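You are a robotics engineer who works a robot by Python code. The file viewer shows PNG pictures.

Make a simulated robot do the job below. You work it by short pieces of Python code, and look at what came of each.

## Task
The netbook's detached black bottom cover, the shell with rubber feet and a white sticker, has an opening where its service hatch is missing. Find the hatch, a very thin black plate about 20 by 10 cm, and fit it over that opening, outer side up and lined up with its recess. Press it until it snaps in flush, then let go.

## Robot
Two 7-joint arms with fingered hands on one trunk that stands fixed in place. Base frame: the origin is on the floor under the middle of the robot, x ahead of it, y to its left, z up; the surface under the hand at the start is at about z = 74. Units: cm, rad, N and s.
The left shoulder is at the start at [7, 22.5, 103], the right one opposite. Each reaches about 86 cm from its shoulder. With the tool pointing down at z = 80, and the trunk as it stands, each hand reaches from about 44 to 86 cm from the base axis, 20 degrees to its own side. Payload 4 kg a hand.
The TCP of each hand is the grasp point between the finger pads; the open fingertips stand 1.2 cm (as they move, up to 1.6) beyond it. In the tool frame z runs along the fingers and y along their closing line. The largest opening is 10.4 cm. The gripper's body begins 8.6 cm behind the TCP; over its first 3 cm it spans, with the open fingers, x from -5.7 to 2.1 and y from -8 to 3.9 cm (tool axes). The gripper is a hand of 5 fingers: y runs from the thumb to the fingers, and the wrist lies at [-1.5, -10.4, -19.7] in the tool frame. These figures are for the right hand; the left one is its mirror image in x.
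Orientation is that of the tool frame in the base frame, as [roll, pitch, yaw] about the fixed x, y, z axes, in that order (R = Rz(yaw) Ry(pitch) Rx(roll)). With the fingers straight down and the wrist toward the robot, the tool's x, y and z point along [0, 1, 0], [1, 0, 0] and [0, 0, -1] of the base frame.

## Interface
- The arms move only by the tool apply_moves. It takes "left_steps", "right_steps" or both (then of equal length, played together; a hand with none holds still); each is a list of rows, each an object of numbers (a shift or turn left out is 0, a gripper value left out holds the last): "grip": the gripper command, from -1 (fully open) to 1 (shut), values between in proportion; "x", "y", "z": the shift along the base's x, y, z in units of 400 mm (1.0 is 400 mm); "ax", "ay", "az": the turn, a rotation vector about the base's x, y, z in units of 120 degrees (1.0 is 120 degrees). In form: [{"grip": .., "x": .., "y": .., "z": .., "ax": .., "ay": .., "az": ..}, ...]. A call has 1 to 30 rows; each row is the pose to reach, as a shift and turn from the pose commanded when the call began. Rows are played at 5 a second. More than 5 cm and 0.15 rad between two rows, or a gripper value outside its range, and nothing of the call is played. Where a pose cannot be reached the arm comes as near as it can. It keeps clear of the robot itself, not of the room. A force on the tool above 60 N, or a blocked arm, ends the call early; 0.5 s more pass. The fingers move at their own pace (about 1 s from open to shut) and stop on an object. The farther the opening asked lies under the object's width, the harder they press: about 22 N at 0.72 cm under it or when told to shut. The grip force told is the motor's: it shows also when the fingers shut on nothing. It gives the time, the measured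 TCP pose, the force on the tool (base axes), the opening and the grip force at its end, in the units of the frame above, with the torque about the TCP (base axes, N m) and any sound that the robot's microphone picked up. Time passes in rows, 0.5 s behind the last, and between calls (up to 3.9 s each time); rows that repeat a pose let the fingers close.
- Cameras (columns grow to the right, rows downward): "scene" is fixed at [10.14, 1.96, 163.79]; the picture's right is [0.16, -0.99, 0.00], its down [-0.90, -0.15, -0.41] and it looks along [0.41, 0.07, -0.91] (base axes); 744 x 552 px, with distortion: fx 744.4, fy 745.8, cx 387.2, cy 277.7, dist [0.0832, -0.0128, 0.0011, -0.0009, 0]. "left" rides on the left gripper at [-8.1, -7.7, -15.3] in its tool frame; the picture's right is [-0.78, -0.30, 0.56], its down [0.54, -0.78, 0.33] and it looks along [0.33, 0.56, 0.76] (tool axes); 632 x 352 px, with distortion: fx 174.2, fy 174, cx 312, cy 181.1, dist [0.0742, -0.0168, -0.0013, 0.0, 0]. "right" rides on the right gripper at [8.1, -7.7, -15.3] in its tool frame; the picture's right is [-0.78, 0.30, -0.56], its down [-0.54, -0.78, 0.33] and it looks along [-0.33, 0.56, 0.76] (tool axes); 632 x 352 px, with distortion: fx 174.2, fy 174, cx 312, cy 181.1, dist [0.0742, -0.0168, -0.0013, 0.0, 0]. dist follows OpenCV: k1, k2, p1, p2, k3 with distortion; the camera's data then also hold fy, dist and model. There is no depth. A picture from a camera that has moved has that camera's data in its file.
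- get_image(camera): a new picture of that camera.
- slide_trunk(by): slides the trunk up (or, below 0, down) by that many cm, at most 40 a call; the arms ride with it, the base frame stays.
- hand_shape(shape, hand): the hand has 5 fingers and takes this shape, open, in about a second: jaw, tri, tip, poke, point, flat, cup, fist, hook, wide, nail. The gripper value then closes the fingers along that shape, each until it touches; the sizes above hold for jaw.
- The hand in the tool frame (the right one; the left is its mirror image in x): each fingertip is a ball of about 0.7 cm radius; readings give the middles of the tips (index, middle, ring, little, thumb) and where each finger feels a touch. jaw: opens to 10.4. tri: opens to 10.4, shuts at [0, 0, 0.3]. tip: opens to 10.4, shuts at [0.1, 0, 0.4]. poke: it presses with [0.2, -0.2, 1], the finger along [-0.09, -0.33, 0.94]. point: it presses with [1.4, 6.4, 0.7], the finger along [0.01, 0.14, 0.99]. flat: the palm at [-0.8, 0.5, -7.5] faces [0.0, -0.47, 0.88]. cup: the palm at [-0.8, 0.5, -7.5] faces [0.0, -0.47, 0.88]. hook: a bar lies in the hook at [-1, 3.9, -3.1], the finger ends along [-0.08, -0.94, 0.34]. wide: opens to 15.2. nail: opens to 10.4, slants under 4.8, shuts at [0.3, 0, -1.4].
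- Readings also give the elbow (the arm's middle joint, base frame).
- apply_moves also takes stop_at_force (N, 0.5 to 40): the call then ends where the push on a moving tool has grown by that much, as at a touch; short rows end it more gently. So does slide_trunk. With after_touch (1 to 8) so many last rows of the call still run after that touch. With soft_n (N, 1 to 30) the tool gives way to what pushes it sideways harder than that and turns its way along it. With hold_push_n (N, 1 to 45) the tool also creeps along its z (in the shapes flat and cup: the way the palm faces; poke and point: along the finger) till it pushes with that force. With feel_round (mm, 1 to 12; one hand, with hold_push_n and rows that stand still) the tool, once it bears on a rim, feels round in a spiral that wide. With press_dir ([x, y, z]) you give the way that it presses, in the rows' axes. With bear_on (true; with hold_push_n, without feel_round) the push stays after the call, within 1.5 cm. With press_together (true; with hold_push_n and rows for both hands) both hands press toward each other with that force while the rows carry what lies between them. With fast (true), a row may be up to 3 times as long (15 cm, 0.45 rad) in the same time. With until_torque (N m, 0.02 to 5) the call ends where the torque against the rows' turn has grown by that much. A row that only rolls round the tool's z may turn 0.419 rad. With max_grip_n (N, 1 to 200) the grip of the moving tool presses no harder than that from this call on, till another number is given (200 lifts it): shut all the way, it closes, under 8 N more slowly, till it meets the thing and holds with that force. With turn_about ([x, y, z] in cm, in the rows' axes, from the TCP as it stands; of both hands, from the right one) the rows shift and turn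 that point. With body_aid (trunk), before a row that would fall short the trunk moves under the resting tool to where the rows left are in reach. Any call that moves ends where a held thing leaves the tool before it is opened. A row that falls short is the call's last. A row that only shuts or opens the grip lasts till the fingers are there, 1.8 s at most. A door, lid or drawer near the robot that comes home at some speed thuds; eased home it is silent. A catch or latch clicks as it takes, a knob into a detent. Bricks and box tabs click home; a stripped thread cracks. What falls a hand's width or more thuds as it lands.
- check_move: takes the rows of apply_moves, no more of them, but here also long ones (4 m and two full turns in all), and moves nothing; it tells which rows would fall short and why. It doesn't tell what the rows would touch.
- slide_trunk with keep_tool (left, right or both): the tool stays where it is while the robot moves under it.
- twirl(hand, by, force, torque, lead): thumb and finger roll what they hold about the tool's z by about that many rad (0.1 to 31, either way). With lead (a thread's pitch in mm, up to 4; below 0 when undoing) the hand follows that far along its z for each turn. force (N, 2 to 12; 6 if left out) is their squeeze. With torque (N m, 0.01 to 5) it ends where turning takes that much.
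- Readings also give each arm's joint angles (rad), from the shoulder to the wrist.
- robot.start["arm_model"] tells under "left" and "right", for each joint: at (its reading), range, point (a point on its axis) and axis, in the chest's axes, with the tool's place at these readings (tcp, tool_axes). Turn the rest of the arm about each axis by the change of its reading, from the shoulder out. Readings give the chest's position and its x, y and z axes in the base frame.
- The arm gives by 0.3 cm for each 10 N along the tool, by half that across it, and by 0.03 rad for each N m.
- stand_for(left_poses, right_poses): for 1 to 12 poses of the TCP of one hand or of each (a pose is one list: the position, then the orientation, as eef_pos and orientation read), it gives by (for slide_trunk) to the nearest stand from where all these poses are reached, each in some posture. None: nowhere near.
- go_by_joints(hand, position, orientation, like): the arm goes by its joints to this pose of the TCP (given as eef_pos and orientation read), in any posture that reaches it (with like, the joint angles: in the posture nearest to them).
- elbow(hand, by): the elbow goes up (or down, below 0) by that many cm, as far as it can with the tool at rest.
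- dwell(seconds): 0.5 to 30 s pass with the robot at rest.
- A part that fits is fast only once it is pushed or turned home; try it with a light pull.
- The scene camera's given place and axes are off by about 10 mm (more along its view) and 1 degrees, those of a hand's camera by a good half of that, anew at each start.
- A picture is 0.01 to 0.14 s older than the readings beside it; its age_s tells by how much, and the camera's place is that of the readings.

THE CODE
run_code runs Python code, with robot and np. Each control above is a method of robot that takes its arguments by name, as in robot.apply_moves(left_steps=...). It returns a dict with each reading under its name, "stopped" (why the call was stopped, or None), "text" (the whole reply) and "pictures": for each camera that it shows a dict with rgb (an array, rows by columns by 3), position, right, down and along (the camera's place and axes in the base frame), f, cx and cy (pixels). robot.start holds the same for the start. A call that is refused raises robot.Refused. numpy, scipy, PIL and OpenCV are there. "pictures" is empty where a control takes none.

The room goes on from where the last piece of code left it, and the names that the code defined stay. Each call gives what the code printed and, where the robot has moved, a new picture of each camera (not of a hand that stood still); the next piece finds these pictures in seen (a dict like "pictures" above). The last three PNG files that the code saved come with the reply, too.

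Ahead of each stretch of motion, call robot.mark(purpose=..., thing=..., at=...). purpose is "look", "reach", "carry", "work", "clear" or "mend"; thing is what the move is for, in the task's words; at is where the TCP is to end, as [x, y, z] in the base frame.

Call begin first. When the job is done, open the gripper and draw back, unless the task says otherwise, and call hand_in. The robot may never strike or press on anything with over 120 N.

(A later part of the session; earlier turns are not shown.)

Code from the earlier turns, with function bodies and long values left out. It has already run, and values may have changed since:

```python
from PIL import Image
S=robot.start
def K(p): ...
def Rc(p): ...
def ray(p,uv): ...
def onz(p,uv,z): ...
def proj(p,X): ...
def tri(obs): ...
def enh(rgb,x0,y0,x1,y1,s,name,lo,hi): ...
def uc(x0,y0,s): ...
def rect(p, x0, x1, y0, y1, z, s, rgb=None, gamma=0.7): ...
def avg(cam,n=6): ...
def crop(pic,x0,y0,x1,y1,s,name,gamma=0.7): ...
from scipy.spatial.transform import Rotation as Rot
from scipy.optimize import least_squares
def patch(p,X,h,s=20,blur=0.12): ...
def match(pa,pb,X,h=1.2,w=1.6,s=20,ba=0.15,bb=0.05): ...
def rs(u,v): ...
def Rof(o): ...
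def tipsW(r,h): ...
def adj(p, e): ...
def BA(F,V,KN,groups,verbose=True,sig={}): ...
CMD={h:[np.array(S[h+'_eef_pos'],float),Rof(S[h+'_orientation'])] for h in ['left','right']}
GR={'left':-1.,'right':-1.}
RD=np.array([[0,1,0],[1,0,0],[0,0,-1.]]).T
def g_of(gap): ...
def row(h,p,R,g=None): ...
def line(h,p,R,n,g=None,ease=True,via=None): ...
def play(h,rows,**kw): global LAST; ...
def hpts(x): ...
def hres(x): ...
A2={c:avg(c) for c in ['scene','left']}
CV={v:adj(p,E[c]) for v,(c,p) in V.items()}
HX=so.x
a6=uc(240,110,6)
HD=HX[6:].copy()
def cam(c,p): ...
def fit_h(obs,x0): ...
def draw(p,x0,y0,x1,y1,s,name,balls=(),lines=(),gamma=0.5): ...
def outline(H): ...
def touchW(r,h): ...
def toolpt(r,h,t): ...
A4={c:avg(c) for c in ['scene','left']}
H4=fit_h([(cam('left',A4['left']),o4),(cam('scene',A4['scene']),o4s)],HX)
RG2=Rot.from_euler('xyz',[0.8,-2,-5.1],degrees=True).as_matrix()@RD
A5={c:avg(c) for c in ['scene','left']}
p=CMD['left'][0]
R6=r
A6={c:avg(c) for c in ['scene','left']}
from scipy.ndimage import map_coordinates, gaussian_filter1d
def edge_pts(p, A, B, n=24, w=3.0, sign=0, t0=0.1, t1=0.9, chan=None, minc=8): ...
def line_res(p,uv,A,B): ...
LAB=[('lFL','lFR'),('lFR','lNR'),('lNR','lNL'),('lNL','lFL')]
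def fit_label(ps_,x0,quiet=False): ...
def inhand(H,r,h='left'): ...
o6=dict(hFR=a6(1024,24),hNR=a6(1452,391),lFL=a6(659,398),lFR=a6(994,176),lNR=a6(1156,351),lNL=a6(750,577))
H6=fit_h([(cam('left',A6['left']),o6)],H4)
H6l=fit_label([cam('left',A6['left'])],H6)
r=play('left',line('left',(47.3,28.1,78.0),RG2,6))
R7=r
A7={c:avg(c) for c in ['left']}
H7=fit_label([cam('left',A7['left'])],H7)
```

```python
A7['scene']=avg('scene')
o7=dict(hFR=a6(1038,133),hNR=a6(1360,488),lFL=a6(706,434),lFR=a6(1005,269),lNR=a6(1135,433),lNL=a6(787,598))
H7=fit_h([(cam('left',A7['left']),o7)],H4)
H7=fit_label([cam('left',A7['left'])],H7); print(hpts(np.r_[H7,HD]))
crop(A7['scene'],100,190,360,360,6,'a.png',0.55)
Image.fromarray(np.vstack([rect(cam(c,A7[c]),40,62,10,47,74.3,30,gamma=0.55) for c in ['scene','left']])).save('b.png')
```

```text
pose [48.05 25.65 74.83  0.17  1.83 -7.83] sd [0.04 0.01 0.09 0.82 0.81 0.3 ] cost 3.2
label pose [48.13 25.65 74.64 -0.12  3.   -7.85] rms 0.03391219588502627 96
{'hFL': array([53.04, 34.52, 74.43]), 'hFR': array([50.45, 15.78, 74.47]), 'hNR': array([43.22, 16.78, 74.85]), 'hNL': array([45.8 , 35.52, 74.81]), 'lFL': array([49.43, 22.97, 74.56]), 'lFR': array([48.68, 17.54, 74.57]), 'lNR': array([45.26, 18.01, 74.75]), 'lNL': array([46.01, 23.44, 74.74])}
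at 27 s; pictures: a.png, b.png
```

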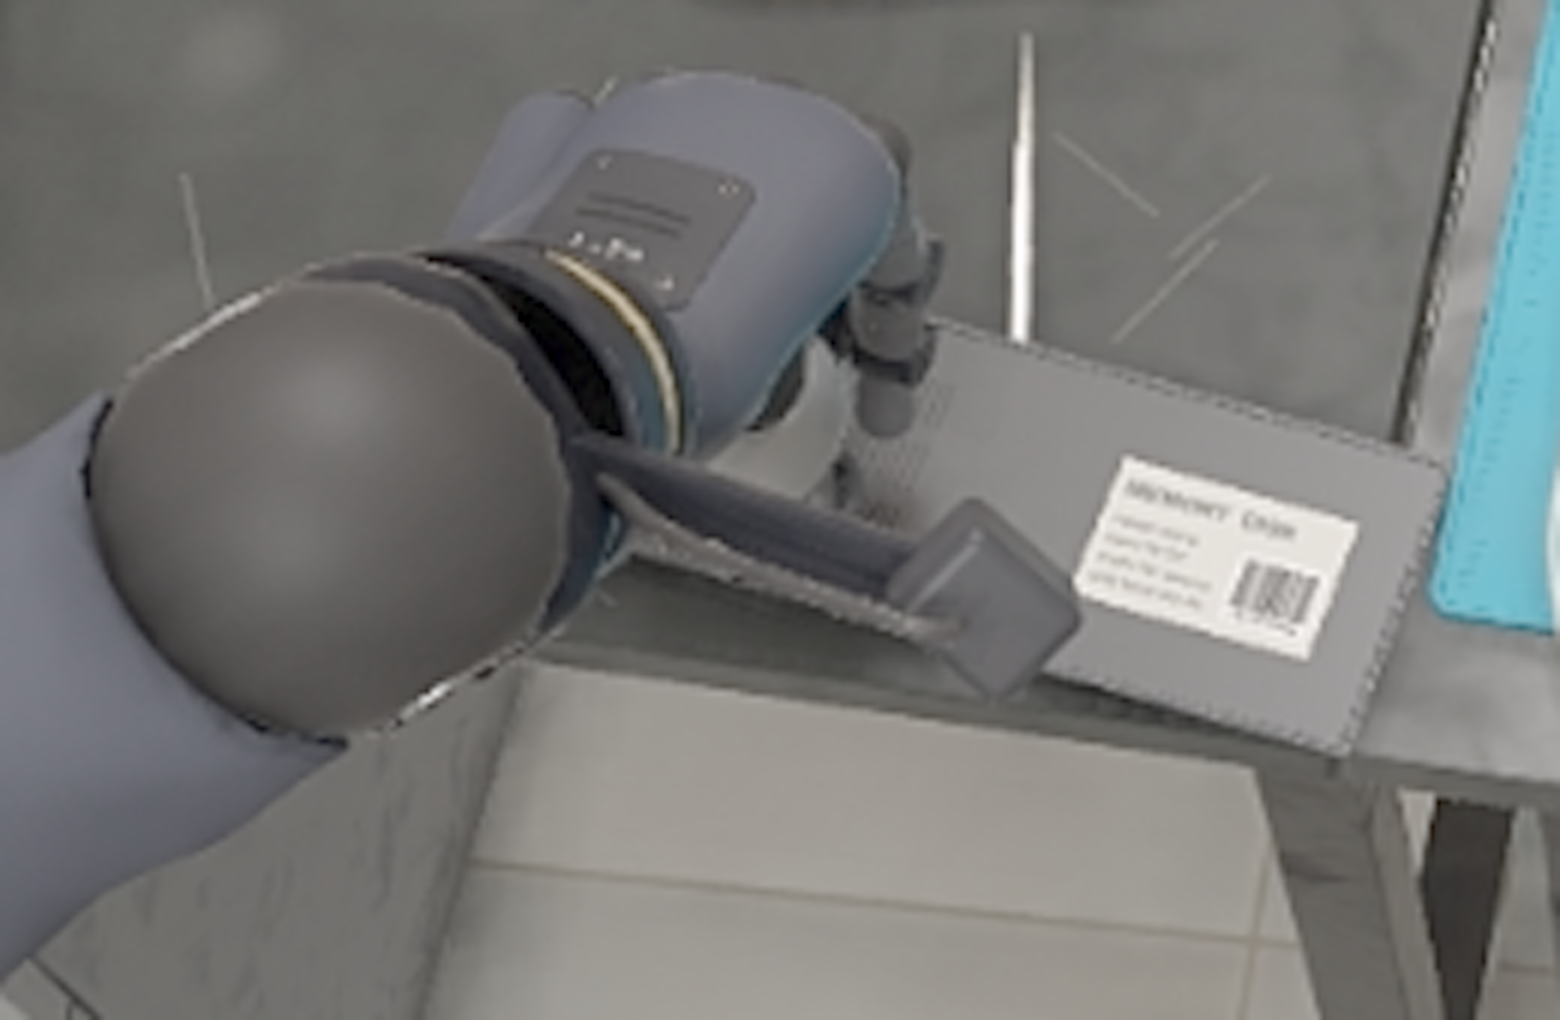

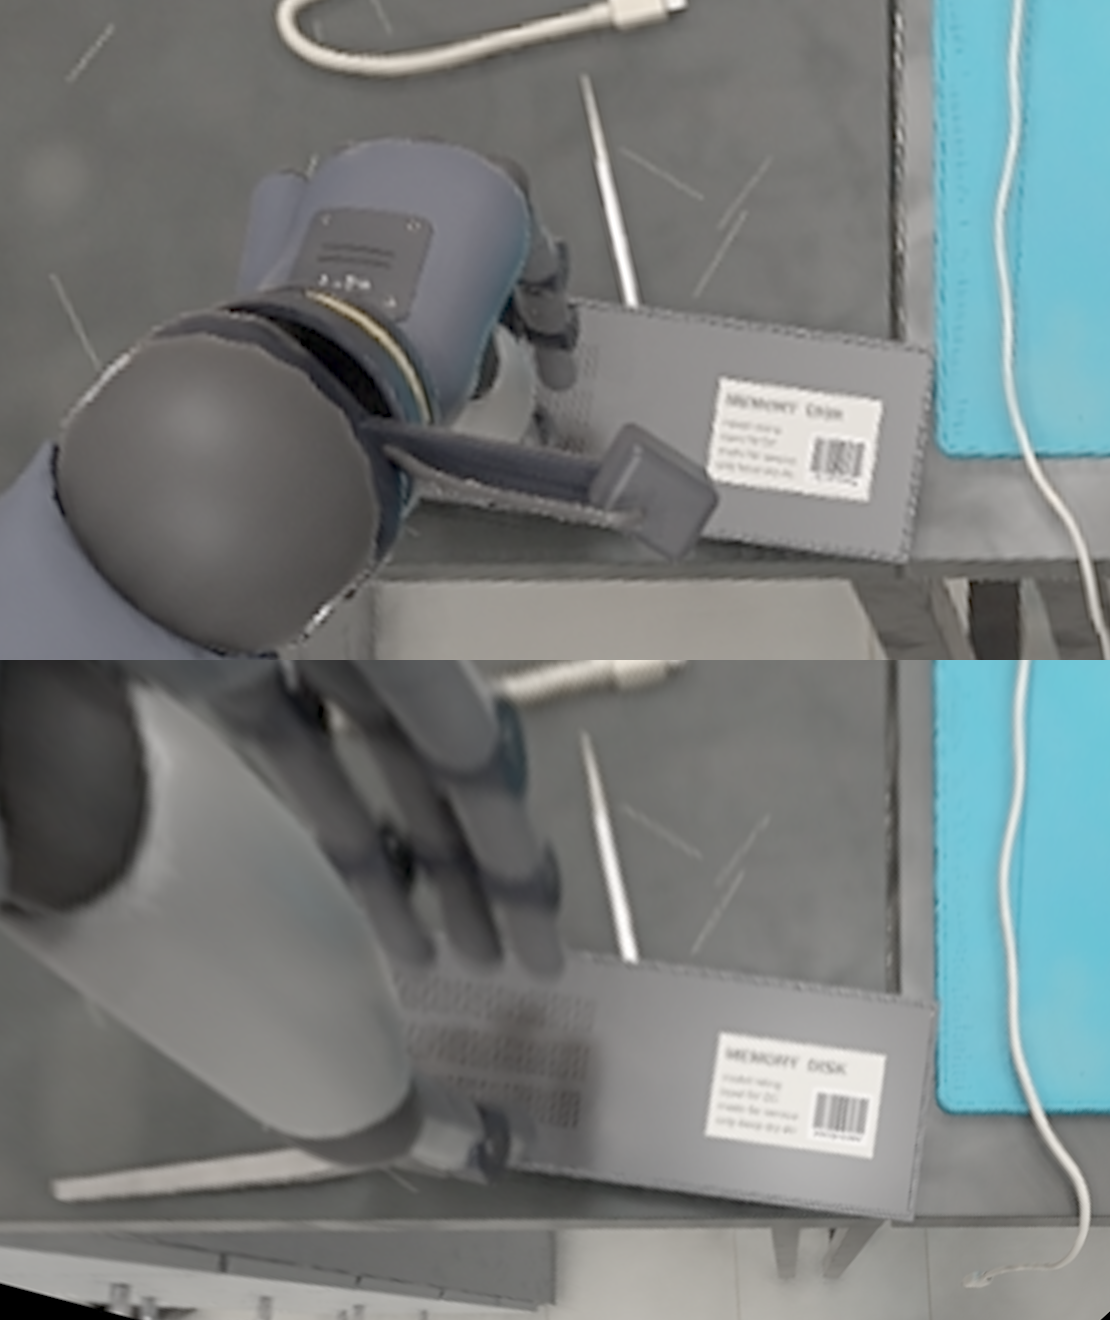

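```python
def RR(rx,ry,rz): return Rot.from_euler('xyz',[rx,ry,rz],degrees=True).as_matrix()@RD
def tcp_for(pt,tool,R): return np.array(pt,float)-R@np.array(tool,float)
def path(h,keys):
    # keys: (n rows, pos, R, gap or None, ease); rows relative to the pose at the call's start
    rows=[]; p0,R0=CMD[h]; g0=GR[h]
    for n,p,R,gap,ease in keys:
        p=np.array(p,float); rv=Rot.from_matrix(R@R0.T).as_rotvec(); g1=g0 if gap is None else g_of(gap)
        for i in range(1,n+1):
            t=i/n; s=(1-np.cos(np.pi*t))/2 if ease else t
            rows.append(row(h,p0+(p-p0)*s,Rot.from_rotvec(rv*s).as_matrix()@R0,None if gap is None else g0+(g1-g0)*t))
        p0,R0,g0=p,R,g1
    return rows
IDX=(-0.6,5.2,0.45)
Ra,Rb=RR(2.5,1.5,-7.8),RR(2.5,1.5,-2)
pa=tcp_for((53.2,27.25,0),IDX,Ra); pa[2]=75.4
pb=tcp_for((50.2,26.65,0),IDX,Rb); pb[2]=75.4
print(pa,pb)
GR['left']=g_of(4.05)
robot.mark(purpose='mend',thing='service hatch',at=pb.tolist())
rows=path('left',[(4,pa+[0,0,1.7],Ra,9.0,False),(1,pa+[0,0,1.2],Ra,9.0,False),(4,pa,Ra,None,True),(9,pb,Rb,None,False)])
r=play('left',rows,stop_at_force=4); R8=r
print(tipsW(r,'left'))
A8={c:avg(c,3) for c in ['scene','left']}
crop(A8['left'],200,110,490,330,5,'a.png',0.55)
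Image.fromarray(np.vstack([rect(cam(c,A8[c]),38,62,10,47,74.3,30,gamma=0.55) for c in ['scene','left']])).save('b.png')
```

```text
[48.14 28.53 75.4 ] [45.04 27.41 75.4 ]
time: 30.7
left_eef_pos: [45.15, 27.34, 75.39]
left_orientation: [-3.118, -0.043, 1.536]
left_ft_force: [-0.3, -0.8, 0.5]
left_moment: [-0.01, -0.01, -0.03]
left_finger_gap: 9.24
left_finger_force: 0.0
left_shape: jaw
left_fingertips: [[-0.58, 5.16, 0.41], [1.03, 5.07, 0.42], [2.7, 5.24, 0.03], [4.37, 5.22, -1.63], [0.0, -5.34, 0.3]]
left_touch: [[-0.56, 4.85, 0.77], [1.09, 4.86, 0.94], -, -, -]
left_joint angles: [0.497, 1.134, -0.637, 2.306, 0.714, -1.389, 0.887]
left_elbow: [15.64, 51.74, 90.34]
left joints allow a turn about the tool's z of: [4.014, -0.698]
[[50.28 26.6  74.83]
 [50.24 28.22 74.9 ]
 [50.48 29.86 75.35]
 [50.55 31.46 77.08]
 [39.81 27.53 75.22]]
at 31 s; pictures: scene, left, a.png, b.png
```

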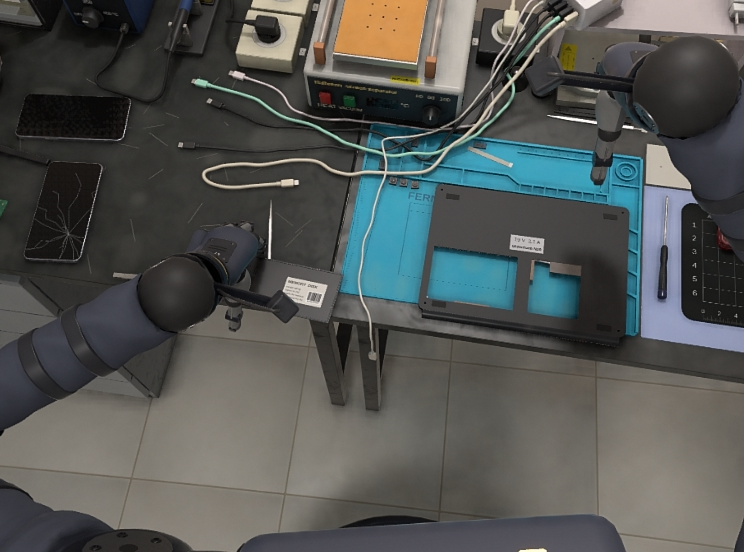

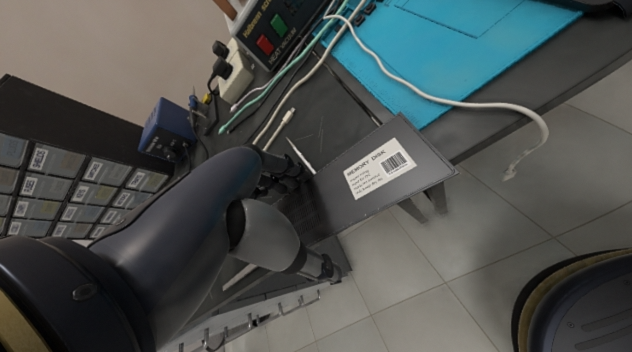

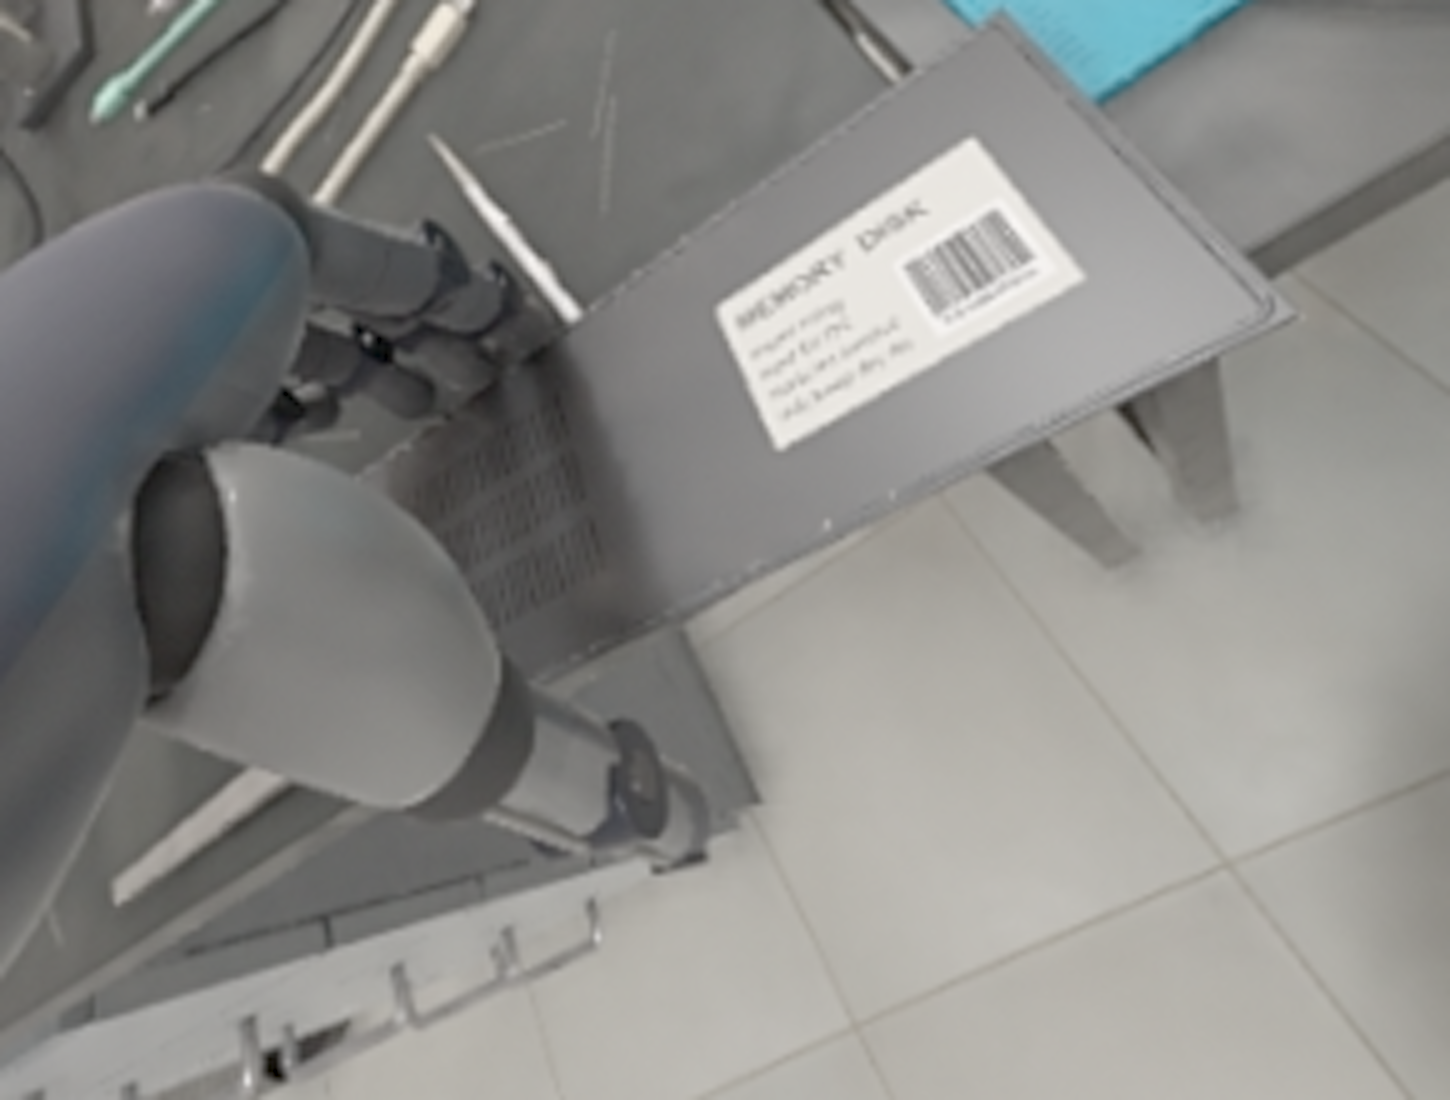

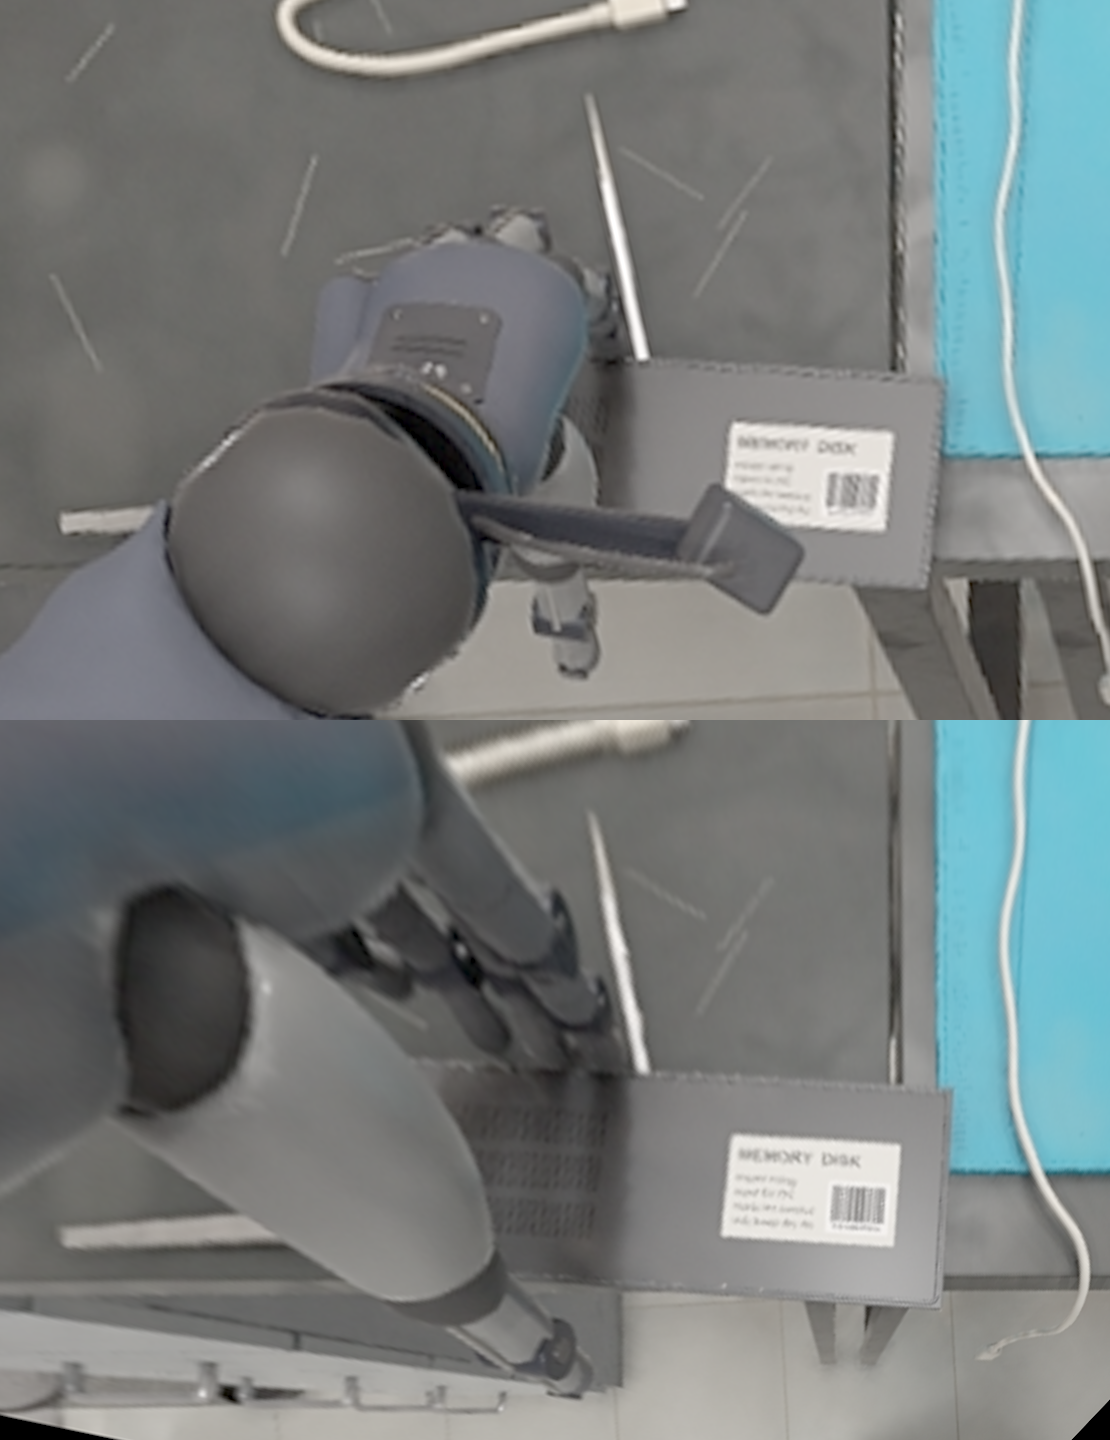

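```python
a5=uc(200,110,5)
o8=dict(hFR=a5(1000,6),hNR=a5(1299,315),lFL=a5(714,303),lFR=a5(974,136),lNR=a5(1086,275),lNL=a5(781,451))
H8=fit_h([(cam('left',A8['left']),o8)],H4); H8=fit_label([cam('left',A8['left'])],H8); print(hpts(np.r_[H8,HD]))
# table's front edge (top), from the scene and the left pictures
for p,ys in [(cam('left',A7['left']),(20,32)),(cam('left',A4['left']),(4,13)),(CV['scene'],(38,50))]:
    xs=np.arange(41.5,44.5,0.1); yy=np.linspace(*ys,40); X,Y=np.meshgrid(xs,yy)
    uv=proj(p,np.c_[X.ravel(),Y.ravel(),np.full(X.size,74.05)]); g=map_coordinates(p['rgb'].mean(2),[uv[:,1],uv[:,0]],order=1).reshape(X.shape).mean(0)
    print(np.c_[xs,g].T.round(1))
def RH(al,yaw=0,roll=0): return Rot.from_euler('z',yaw,degrees=True).as_matrix()@Rot.from_euler('x',roll,degrees=True).as_matrix()@Rot.from_euler('y',-(90-al),degrees=True).as_matrix()@RD
print(RH(0))
for al in (0,):
    print(robot.check_move(left_steps=[row('left',p,R) for p,R in [((43,27.5,79),RH(80)),((39,27.5,78),RH(50)),((38,27.5,76),RH(25)),((38,27.5,74.3),RH(al)),((42,27.5,74.3),RH(al)),((43,27,79),RH(5)),((46,12,81),RH(20)),((48.5,-3,80),RH(30)),((48.5,-3,78),RH(30)),((45,-3,78),RH(30))]])['text'])
```

```text
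pose [46.49 25.09 74.82 -1.2   4.73 -4.29] sd [0.03 0.01 0.06 0.63 0.63 0.27] cost 14.4
label pose [46.48 25.13 74.79 -1.8   5.97 -4.44] rms 0.04687343988430568 96
{'hFL': array([50.8 , 34.27, 74.12]), 'hFR': array([49.4 , 15.42, 74.71]), 'hNR': array([42.15, 15.98, 75.47]), 'hNL': array([43.55, 34.84, 74.88]), 'lFL': array([47.94, 22.53, 74.7 ]), 'lFR': array([47.53, 17.07, 74.87]), 'lNR': array([44.1 , 17.34, 75.23]), 'lNL': array([44.51, 22.8 , 75.06])}
[[41.5 41.6 41.7 41.8 41.9 42.  42.1 42.2 42.3 42.4 42.5 42.6 42.7 42.8 42.9 43.  43.1 43.2 43.3 43.4 43.5 43.6 43.7 43.8 43.9 44.  44.1 44.2 44.3
  44.4]
 [99.  98.6 97.8 97.1 96.5 95.9 95.4 94.9 94.2 93.4 92.6 92.2 91.7 91.1 90.4 90.4 82.  68.7 66.9 55.9 38.5 35.1 34.5 33.3 33.9 36.5 39.7 43.7 48.1
  52.4]]
[[41.5 41.6 41.7 41.8 41.9 42.  42.1 42.2 42.3 42.4 42.5 42.6 42.7 42.8 42.9 43.  43.1 43.2 43.3 43.4 43.5 43.6 43.7 43.8 43.9 44.  44.1 44.2 44.3
  44.4]
 [42.9 45.7 46.3 44.5 47.1 47.1 47.8 47.2 45.8 47.7 48.  47.8 49.3 46.9 28.5 28.6 30.6 31.  32.3 29.6 39.2 43.3 43.9 45.5 45.6 47.3 47.2 48.5 48.2
  47.7]]
[[41.5 41.6 41.7 41.8 41.9 42.  42.1 42.2 42.3 42.4 42.5 42.6 42.7 42.8 42.9 43.  43.1 43.2 43.3 43.4 43.5 43.6 43.7 43.8 43.9 44.  44.1 44.2 44.3
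  44.4]
 [54.4 54.6 54.9 55.  55.1 55.  54.8 54.8 54.8 54.8 55.1 54.3 50.3 47.3 47.5 48.2 46.2 38.8 35.4 38.2 39.5 39.7 39.7 39.4 38.7 37.7 36.6 35.4 35.2
  43. ]]
[[ 0.  0.  1.]
 [ 1.  0.  0.]
 [ 0.  1. -0.]]
left hand would fall short: row 2, 3, 4, 5, 6, 7, 8, 9, 10 (row 2: joint 4 at its end (1 is at the shoulder); short by 4.0 cm and 0.506 rad; another posture of the arm reaches the last pose; with body_aid the robot looks for a place from which the rows are in reach)
left fingertips at the last pose, as now bent (base frame): [[48.1, -3.7, 82.4], [48.0, -2.0, 82.4], [47.7, -0.4, 82.6], [46.3, 1.2, 83.4], [42.7, -3.1, 73.3]]
at 31 s; pictures: scene
```

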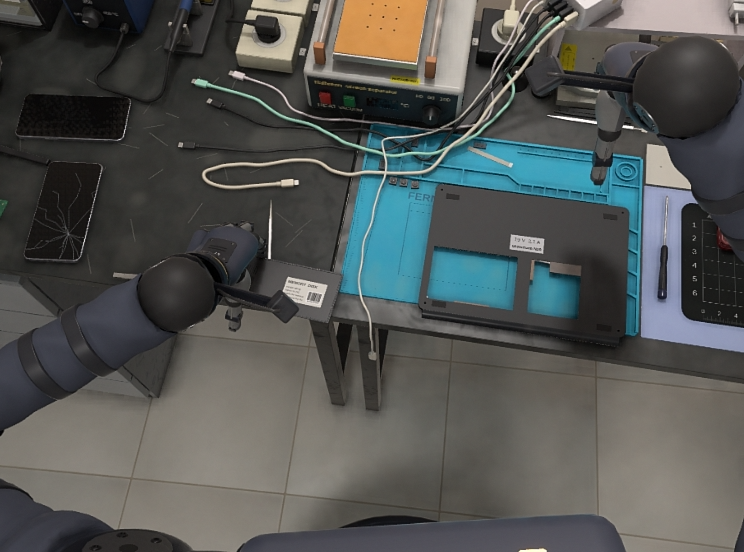

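```python
AM=S['arm_model']
def fk(h,q,tz=103.):
    m=AM[h]; R=np.eye(3); t=np.zeros(3); pts=[]
    for a,p,ax,qq in zip(m['at'],m['point'],m['axis'],q):
        p=np.array(p); pts.append(R@p+t); ax=np.array(ax)/np.linalg.norm(ax)
        Rj=Rot.from_rotvec(ax*(qq-a)).as_matrix(); t=t+R@(p-Rj@p); R=R@Rj
    o=np.array([0,0.05,tz]); return R@np.array(m['tcp'])+t+o, R@np.array(m['tool_axes']).T, np.array(pts)+o
p,R,pts=fk('left',R8['left_joint angles'],R8['chest position'][2]); print(p,R8['left_eef_pos'],pts,R8['chest position'])
def ik(h,p,R,q0,tz=103.,w=0.02):
    lo,hi=np.array(AM[h]['range']).T
    def f(q):
        pp,Rr,_=fk(h,q,tz); return np.r_[pp-p,Rot.from_matrix(Rr@R.T).as_rotvec()*20,w*(q-q0)]
    so=least_squares(f,np.clip(q0,lo+.03,hi-.03),bounds=(lo+.02,hi-.02)); return so.x,np.linalg.norm(so.fun[:6])
q=np.array(R8['left_joint angles'])
for tz in (103,110,117):
    q=np.array(R8['left_joint angles']); print(tz)
    for p,R in [((43.5,27.5,78),RH(90)),((42,27.5,79),RH(70)),((40,27.5,78),RH(50)),((39,27.5,76),RH(25)),((39,27.5,74.3),RH(0)),((42.3,27.5,74.3),RH(0)),((44,27,79),RH(5)),((46,12,81),RH(20)),((48.5,-3,80),RH(30)),((48.5,-3,78),RH(30)),((45,-3,78),RH(30))]:
        q,e=ik('left',np.array(p),R,q,tz); pts=fk('left',q,tz)[2]; print(p,q,round(e,2),pts[3],pts[5])
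def pose6(p,R): return list(map(float,p))+Rot.from_matrix(R).as_euler('xyz').tolist()
print(robot.stand_for(left_poses=[pose6((42.3,27.5,74.3),RH(0)),pose6((48.5,-3,78),RH(30)),pose6((40,27.5,78),RH(50))])['text'])
```

```text
[45.05 27.28 75.33] [45.15, 27.34, 75.39] [[  6.98  15.54 102.81]
 [  6.98  22.54 102.81]
 [  8.97  31.51  99.13]
 [ 15.57  51.94  90.36]
 [ 22.91  45.06  91.5 ]
 [ 35.12  28.32  95.34]
 [ 38.33  28.38  90.87]] [0.07, -0.04, 102.8]
103
(43.5, 27.5, 78) [ 0.48  1.22 -0.57  2.39  0.77 -1.38  0.97] 0.0 [14.16 53.14 92.76] [33.06 29.   97.72]
(42, 27.5, 79) [ 0.1   1.46 -0.48  2.49  0.28 -0.97  1.32] 2.36 [ 9.22 55.21 98.48] [27.81 30.79 93.71]
(40, 27.5, 78) [-0.42  1.42 -0.5   2.49 -0.89 -1.05  1.93] 2.08 [ 6.18 55.04 96.97] [19.86 30.35 84.  ]
(39, 27.5, 76) [-0.44  1.16 -0.68  2.28 -1.58 -1.2   2.14] 0.0 [ 2.27 52.32 89.44] [16.72 29.   74.87]
(39, 27.5, 74.3) [-0.27  0.92 -0.81  1.86 -2.06 -1.47  2.43] 0.0 [ 2.72 47.85 82.17] [19.28 29.   63.86]
(42.3, 27.5, 74.3) [-0.19  0.89 -0.8   1.81 -2.04 -1.4   2.45] 0.0 [ 4.24 47.17 81.13] [22.58 29.   63.86]
(44, 27, 79) [-0.19  0.99 -0.75  2.03 -1.86 -1.27  2.3 ] 0.0 [ 4.7  49.31 83.75] [23.44 28.5  70.32]
(46, 12, 81) [ 0.01  0.62 -0.92  2.24 -1.46 -1.05  1.57] 0.0 [ 8.5  40.34 75.19] [23.9  13.5  77.94]
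(48.5, -3, 80) [ 0.16  0.12 -1.05  2.   -1.3  -1.11  1.19] 0.0 [13.19 24.79 70.62] [26.2  -1.5  80.82]
(48.5, -3, 78) [ 0.15  0.14 -1.06  1.95 -1.34 -1.11  1.26] 0.0 [12.82 25.3  70.59] [26.2  -1.5  78.82]
(45, -3, 78) [ 0.08  0.15 -1.11  2.02 -1.4  -1.15  1.25] 0.0 [10.62 25.82 70.31] [22.7  -1.5  78.82]
110
(43.5, 27.5, 78) [ 0.33  1.18 -0.66  2.31  0.56 -1.23  1.01] 0.0 [12.87 52.6  97.58] [33.06 29.   97.72]
(42, 27.5, 79) [-0.    1.32 -0.65  2.46 -0.1  -1.03  1.42] 0.0 [  8.57  54.21 100.64] [25.45 29.   93.96]
(40, 27.5, 78) [-0.26  1.28 -0.75  2.39 -0.95 -1.06  1.87] 0.0 [ 5.6  53.75 99.19] [19.33 29.   86.4 ]
(39, 27.5, 76) [-0.26  1.07 -0.93  2.04 -1.67 -1.27  2.26] 0.0 [ 3.76 50.68 92.96] [16.72 29.   74.87]
(39, 27.5, 74.3) [-0.12  0.82 -1.01  1.57 -2.06 -1.61  2.53] 0.0 [ 5.3  45.43 86.21] [19.28 29.   63.86]
(42.3, 27.5, 74.3) [-0.05  0.79 -1.    1.52 -2.04 -1.56  2.55] 0.0 [ 6.89 44.77 85.54] [22.58 29.   63.86]
(44, 27, 79) [-0.06  0.91 -0.96  1.78 -1.91 -1.41  2.41] 0.0 [ 6.91 47.58 88.42] [23.44 28.5  70.32]
(46, 12, 81) [ 0.04  0.63 -1.04  2.02 -1.6  -1.14  1.81] 0.0 [ 9.2  40.51 82.35] [23.9  13.5  77.94]
(48.5, -3, 80) [ 0.15  0.17 -1.11  1.82 -1.41 -1.13  1.45] 0.0 [12.88 26.38 77.71] [26.2  -1.5  80.82]
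(48.5, -3, 78) [ 0.15  0.17 -1.12  1.76 -1.45 -1.13  1.52] 0.0 [12.78 26.49 77.7 ] [26.2  -1.5  78.82]
(45, -3, 78) [ 0.09  0.19 -1.16  1.82 -1.5  -1.17  1.51] 0.0 [10.66 27.1  77.47] [22.7  -1.5  78.82]
117
(43.5, 27.5, 78) [ 0.21  1.1  -0.72  2.18  0.38 -1.09  1.02] 0.0 [ 11.88  51.38 101.62] [33.06 29.   97.72]
(42, 27.5, 79) [-0.16  1.14 -0.62  2.29 -0.29 -0.91  1.39] 0.0 [  6.31  52.06 102.14] [25.45 29.   93.96]
(40, 27.5, 78) [-0.35  1.07 -0.69  2.16 -1.13 -0.92  1.93] 0.0 [  2.58  50.93 100.65] [19.33 29.   86.4 ]
(39, 27.5, 76) [-0.26  0.9  -0.9   1.77 -1.81 -1.24  2.41] 0.0 [ 2.53 47.31 95.57] [16.72 29.   74.87]
(39, 27.5, 74.3) [-0.08  0.63 -0.99  1.21 -2.14 -1.68  2.7 ] 0.0 [ 5.82 40.6  89.34] [19.28 29.   63.86]
(42.3, 27.5, 74.3) [-0.02  0.6  -0.98  1.16 -2.12 -1.64  2.73] 0.0 [ 7.67 39.86 88.86] [22.58 29.   63.86]
(44, 27, 79) [-0.05  0.75 -0.96  1.49 -2.02 -1.45  2.57] 0.0 [ 6.81 43.76 91.66] [23.44 28.5  70.32]
(46, 12, 81) [-0.02  0.54 -1.    1.78 -1.78 -1.13  2.03] 0.0 [ 7.5  37.97 87.78] [23.9  13.5  77.94]
(48.5, -3, 80) [ 0.07  0.12 -1.04  1.6  -1.62 -1.05  1.69] 0.0 [10.24 24.93 84.2 ] [26.2  -1.5  80.82]
(48.5, -3, 78) [ 0.08  0.12 -1.05  1.53 -1.65 -1.06  1.77] 0.0 [10.5  24.75 84.21] [26.2  -1.5  78.82]
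(45, -3, 78) [ 0.01  0.14 -1.09  1.59 -1.69 -1.11  1.75] 0.0 [ 8.28 25.5  84.11] [22.7  -1.5  78.82]
by: 10.0
at 31 s; pictures: scene
```

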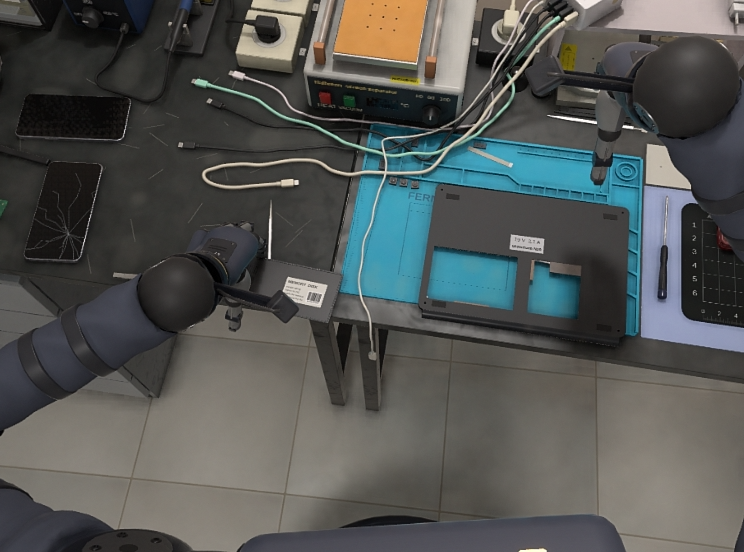

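```python
Rc_=RR(2.5,1.5,1.0)
pc_=tcp_for((48.55,26.4,0),IDX,Rc_); pc_[2]=75.3
pd=pc_+[0.5,0.1,1.4]
robot.mark(purpose='mend',thing='service hatch',at=pd.tolist())
rows=path('left',[(6,pc_,Rc_,None,False),(1,pc_+[0.35,0.05,0.15],Rc_,None,False),(3,pd,Rc_,None,False)])
r=play('left',rows,stop_at_force=4); R9=r
A9={c:avg(c,3) for c in ['scene','left']}
crop(A9['left'],200,110,490,330,5,'a.png',0.55)
Image.fromarray(np.vstack([rect(cam(c,A9[c]),38,62,10,47,74.3,30,gamma=0.55) for c in ['scene','left']])).save('b.png')
```

```text
time: 33.4
left_eef_pos: [44.0, 26.92, 76.92]
left_orientation: [-3.119, -0.042, 1.584]
left_ft_force: [0.6, 0.9, -0.2]
left_moment: [0.01, 0.03, -0.05]
left_finger_gap: 9.3
left_finger_force: 0.1
left_shape: jaw
left_fingertips: [[-0.58, 5.16, 0.41], [1.03, 5.07, 0.42], [2.7, 5.24, 0.03], [4.37, 5.22, -1.63], [0.0, -5.34, 0.3]]
left_joint angles: [0.515, 1.131, -0.62, 2.365, 0.716, -1.478, 0.958]
left_elbow: [16.2, 51.96, 90.53]
left joints allow a turn about the tool's z of: [4.014, -1.745]
at 33 s; pictures: scene, left, a.png, b.png
```

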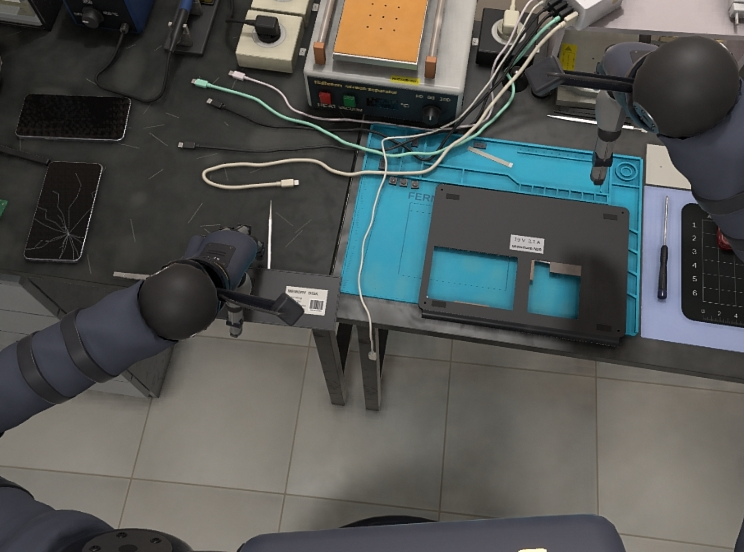

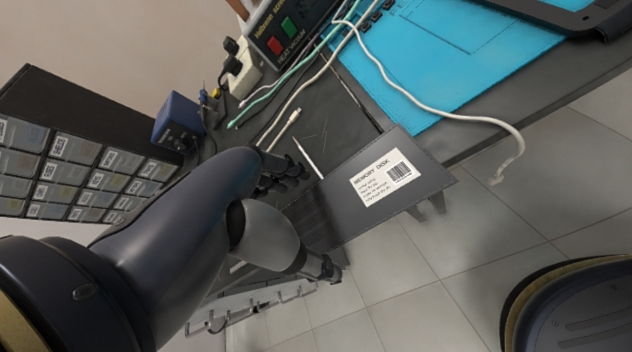

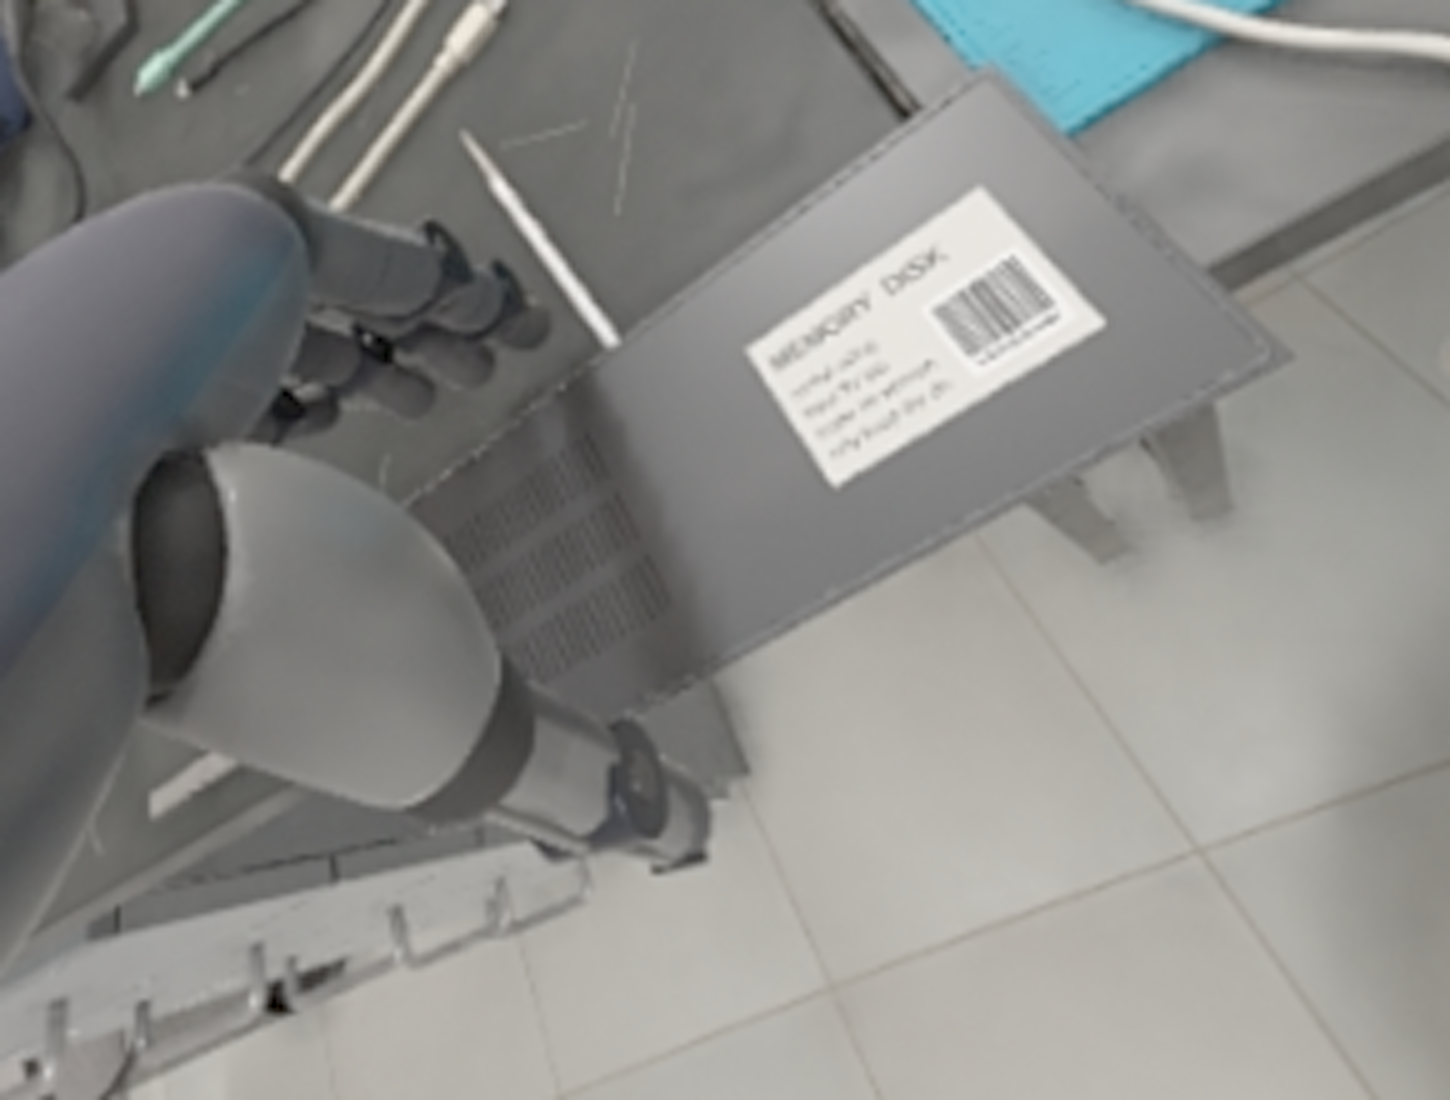

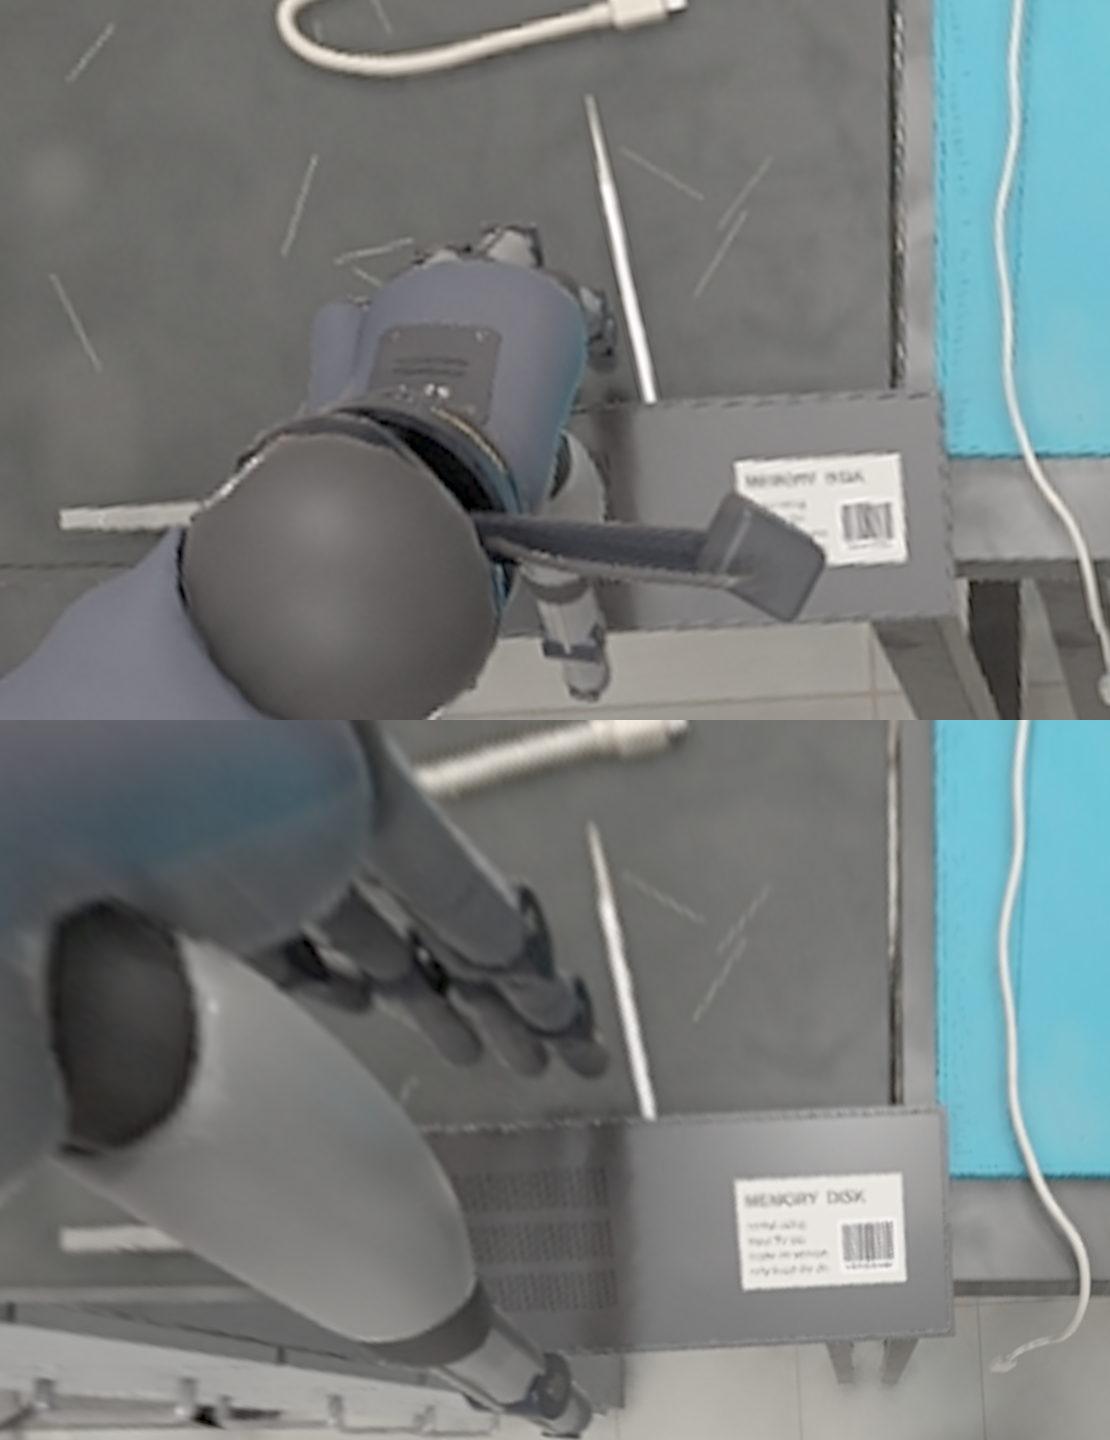

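```python
o9=dict(hFR=a5(990,62),hNR=a5(1297,355),lFL=a5(744,348),lFR=a5(982,184),lNR=a5(1108,322),lNL=a5(838,490))
H9=fit_h([(cam('left',A9['left']),o9)],H4); H9=fit_label([cam('left',A9['left'])],H9); print(hpts(np.r_[H9,HD]))
print(CMD['left'][0], R9['chest position'])
Rh9=Rot.from_euler('xyz',H9[3:6],degrees=True).as_matrix()
for s in (1.5,2,2.5,3): print(s,H9[:3]+Rh9@[-3.65,s,0],H9[:3]+Rh9@[-2.5,s,-.1])
```

```text
pose [44.57 24.78 74.68  2.26 -7.54  3.69] sd [0.05 0.02 0.12 1.18 1.09 0.27] cost 6.3
label pose [44.7  24.83 74.5   1.46 -5.73  3.14] rms 0.04626820570018286 96
{'hFL': array([47.79, 34.47, 75.1 ]), 'hFR': array([48.88, 15.59, 74.62]), 'hNR': array([41.61, 15.19, 73.89]), 'hNL': array([40.53, 34.07, 74.37]), 'lFL': array([46.49, 22.45, 74.6 ]), 'lFR': array([46.81, 16.98, 74.46]), 'lNR': array([43.37, 16.79, 74.12]), 'lNL': array([43.06, 22.26, 74.25])}
[43.85 26.99 76.7 ] [0.08, -0.04, 102.8]
1.5 [40.99 26.13 74.17] [42.14 26.19 74.19]
2 [40.96 26.63 74.18] [42.11 26.69 74.2 ]
2.5 [40.93 27.13 74.2 ] [42.08 27.19 74.21]
3 [40.9  27.62 74.21] [42.06 27.69 74.22]
at 33 s; pictures: none, as the robot has not moved
```

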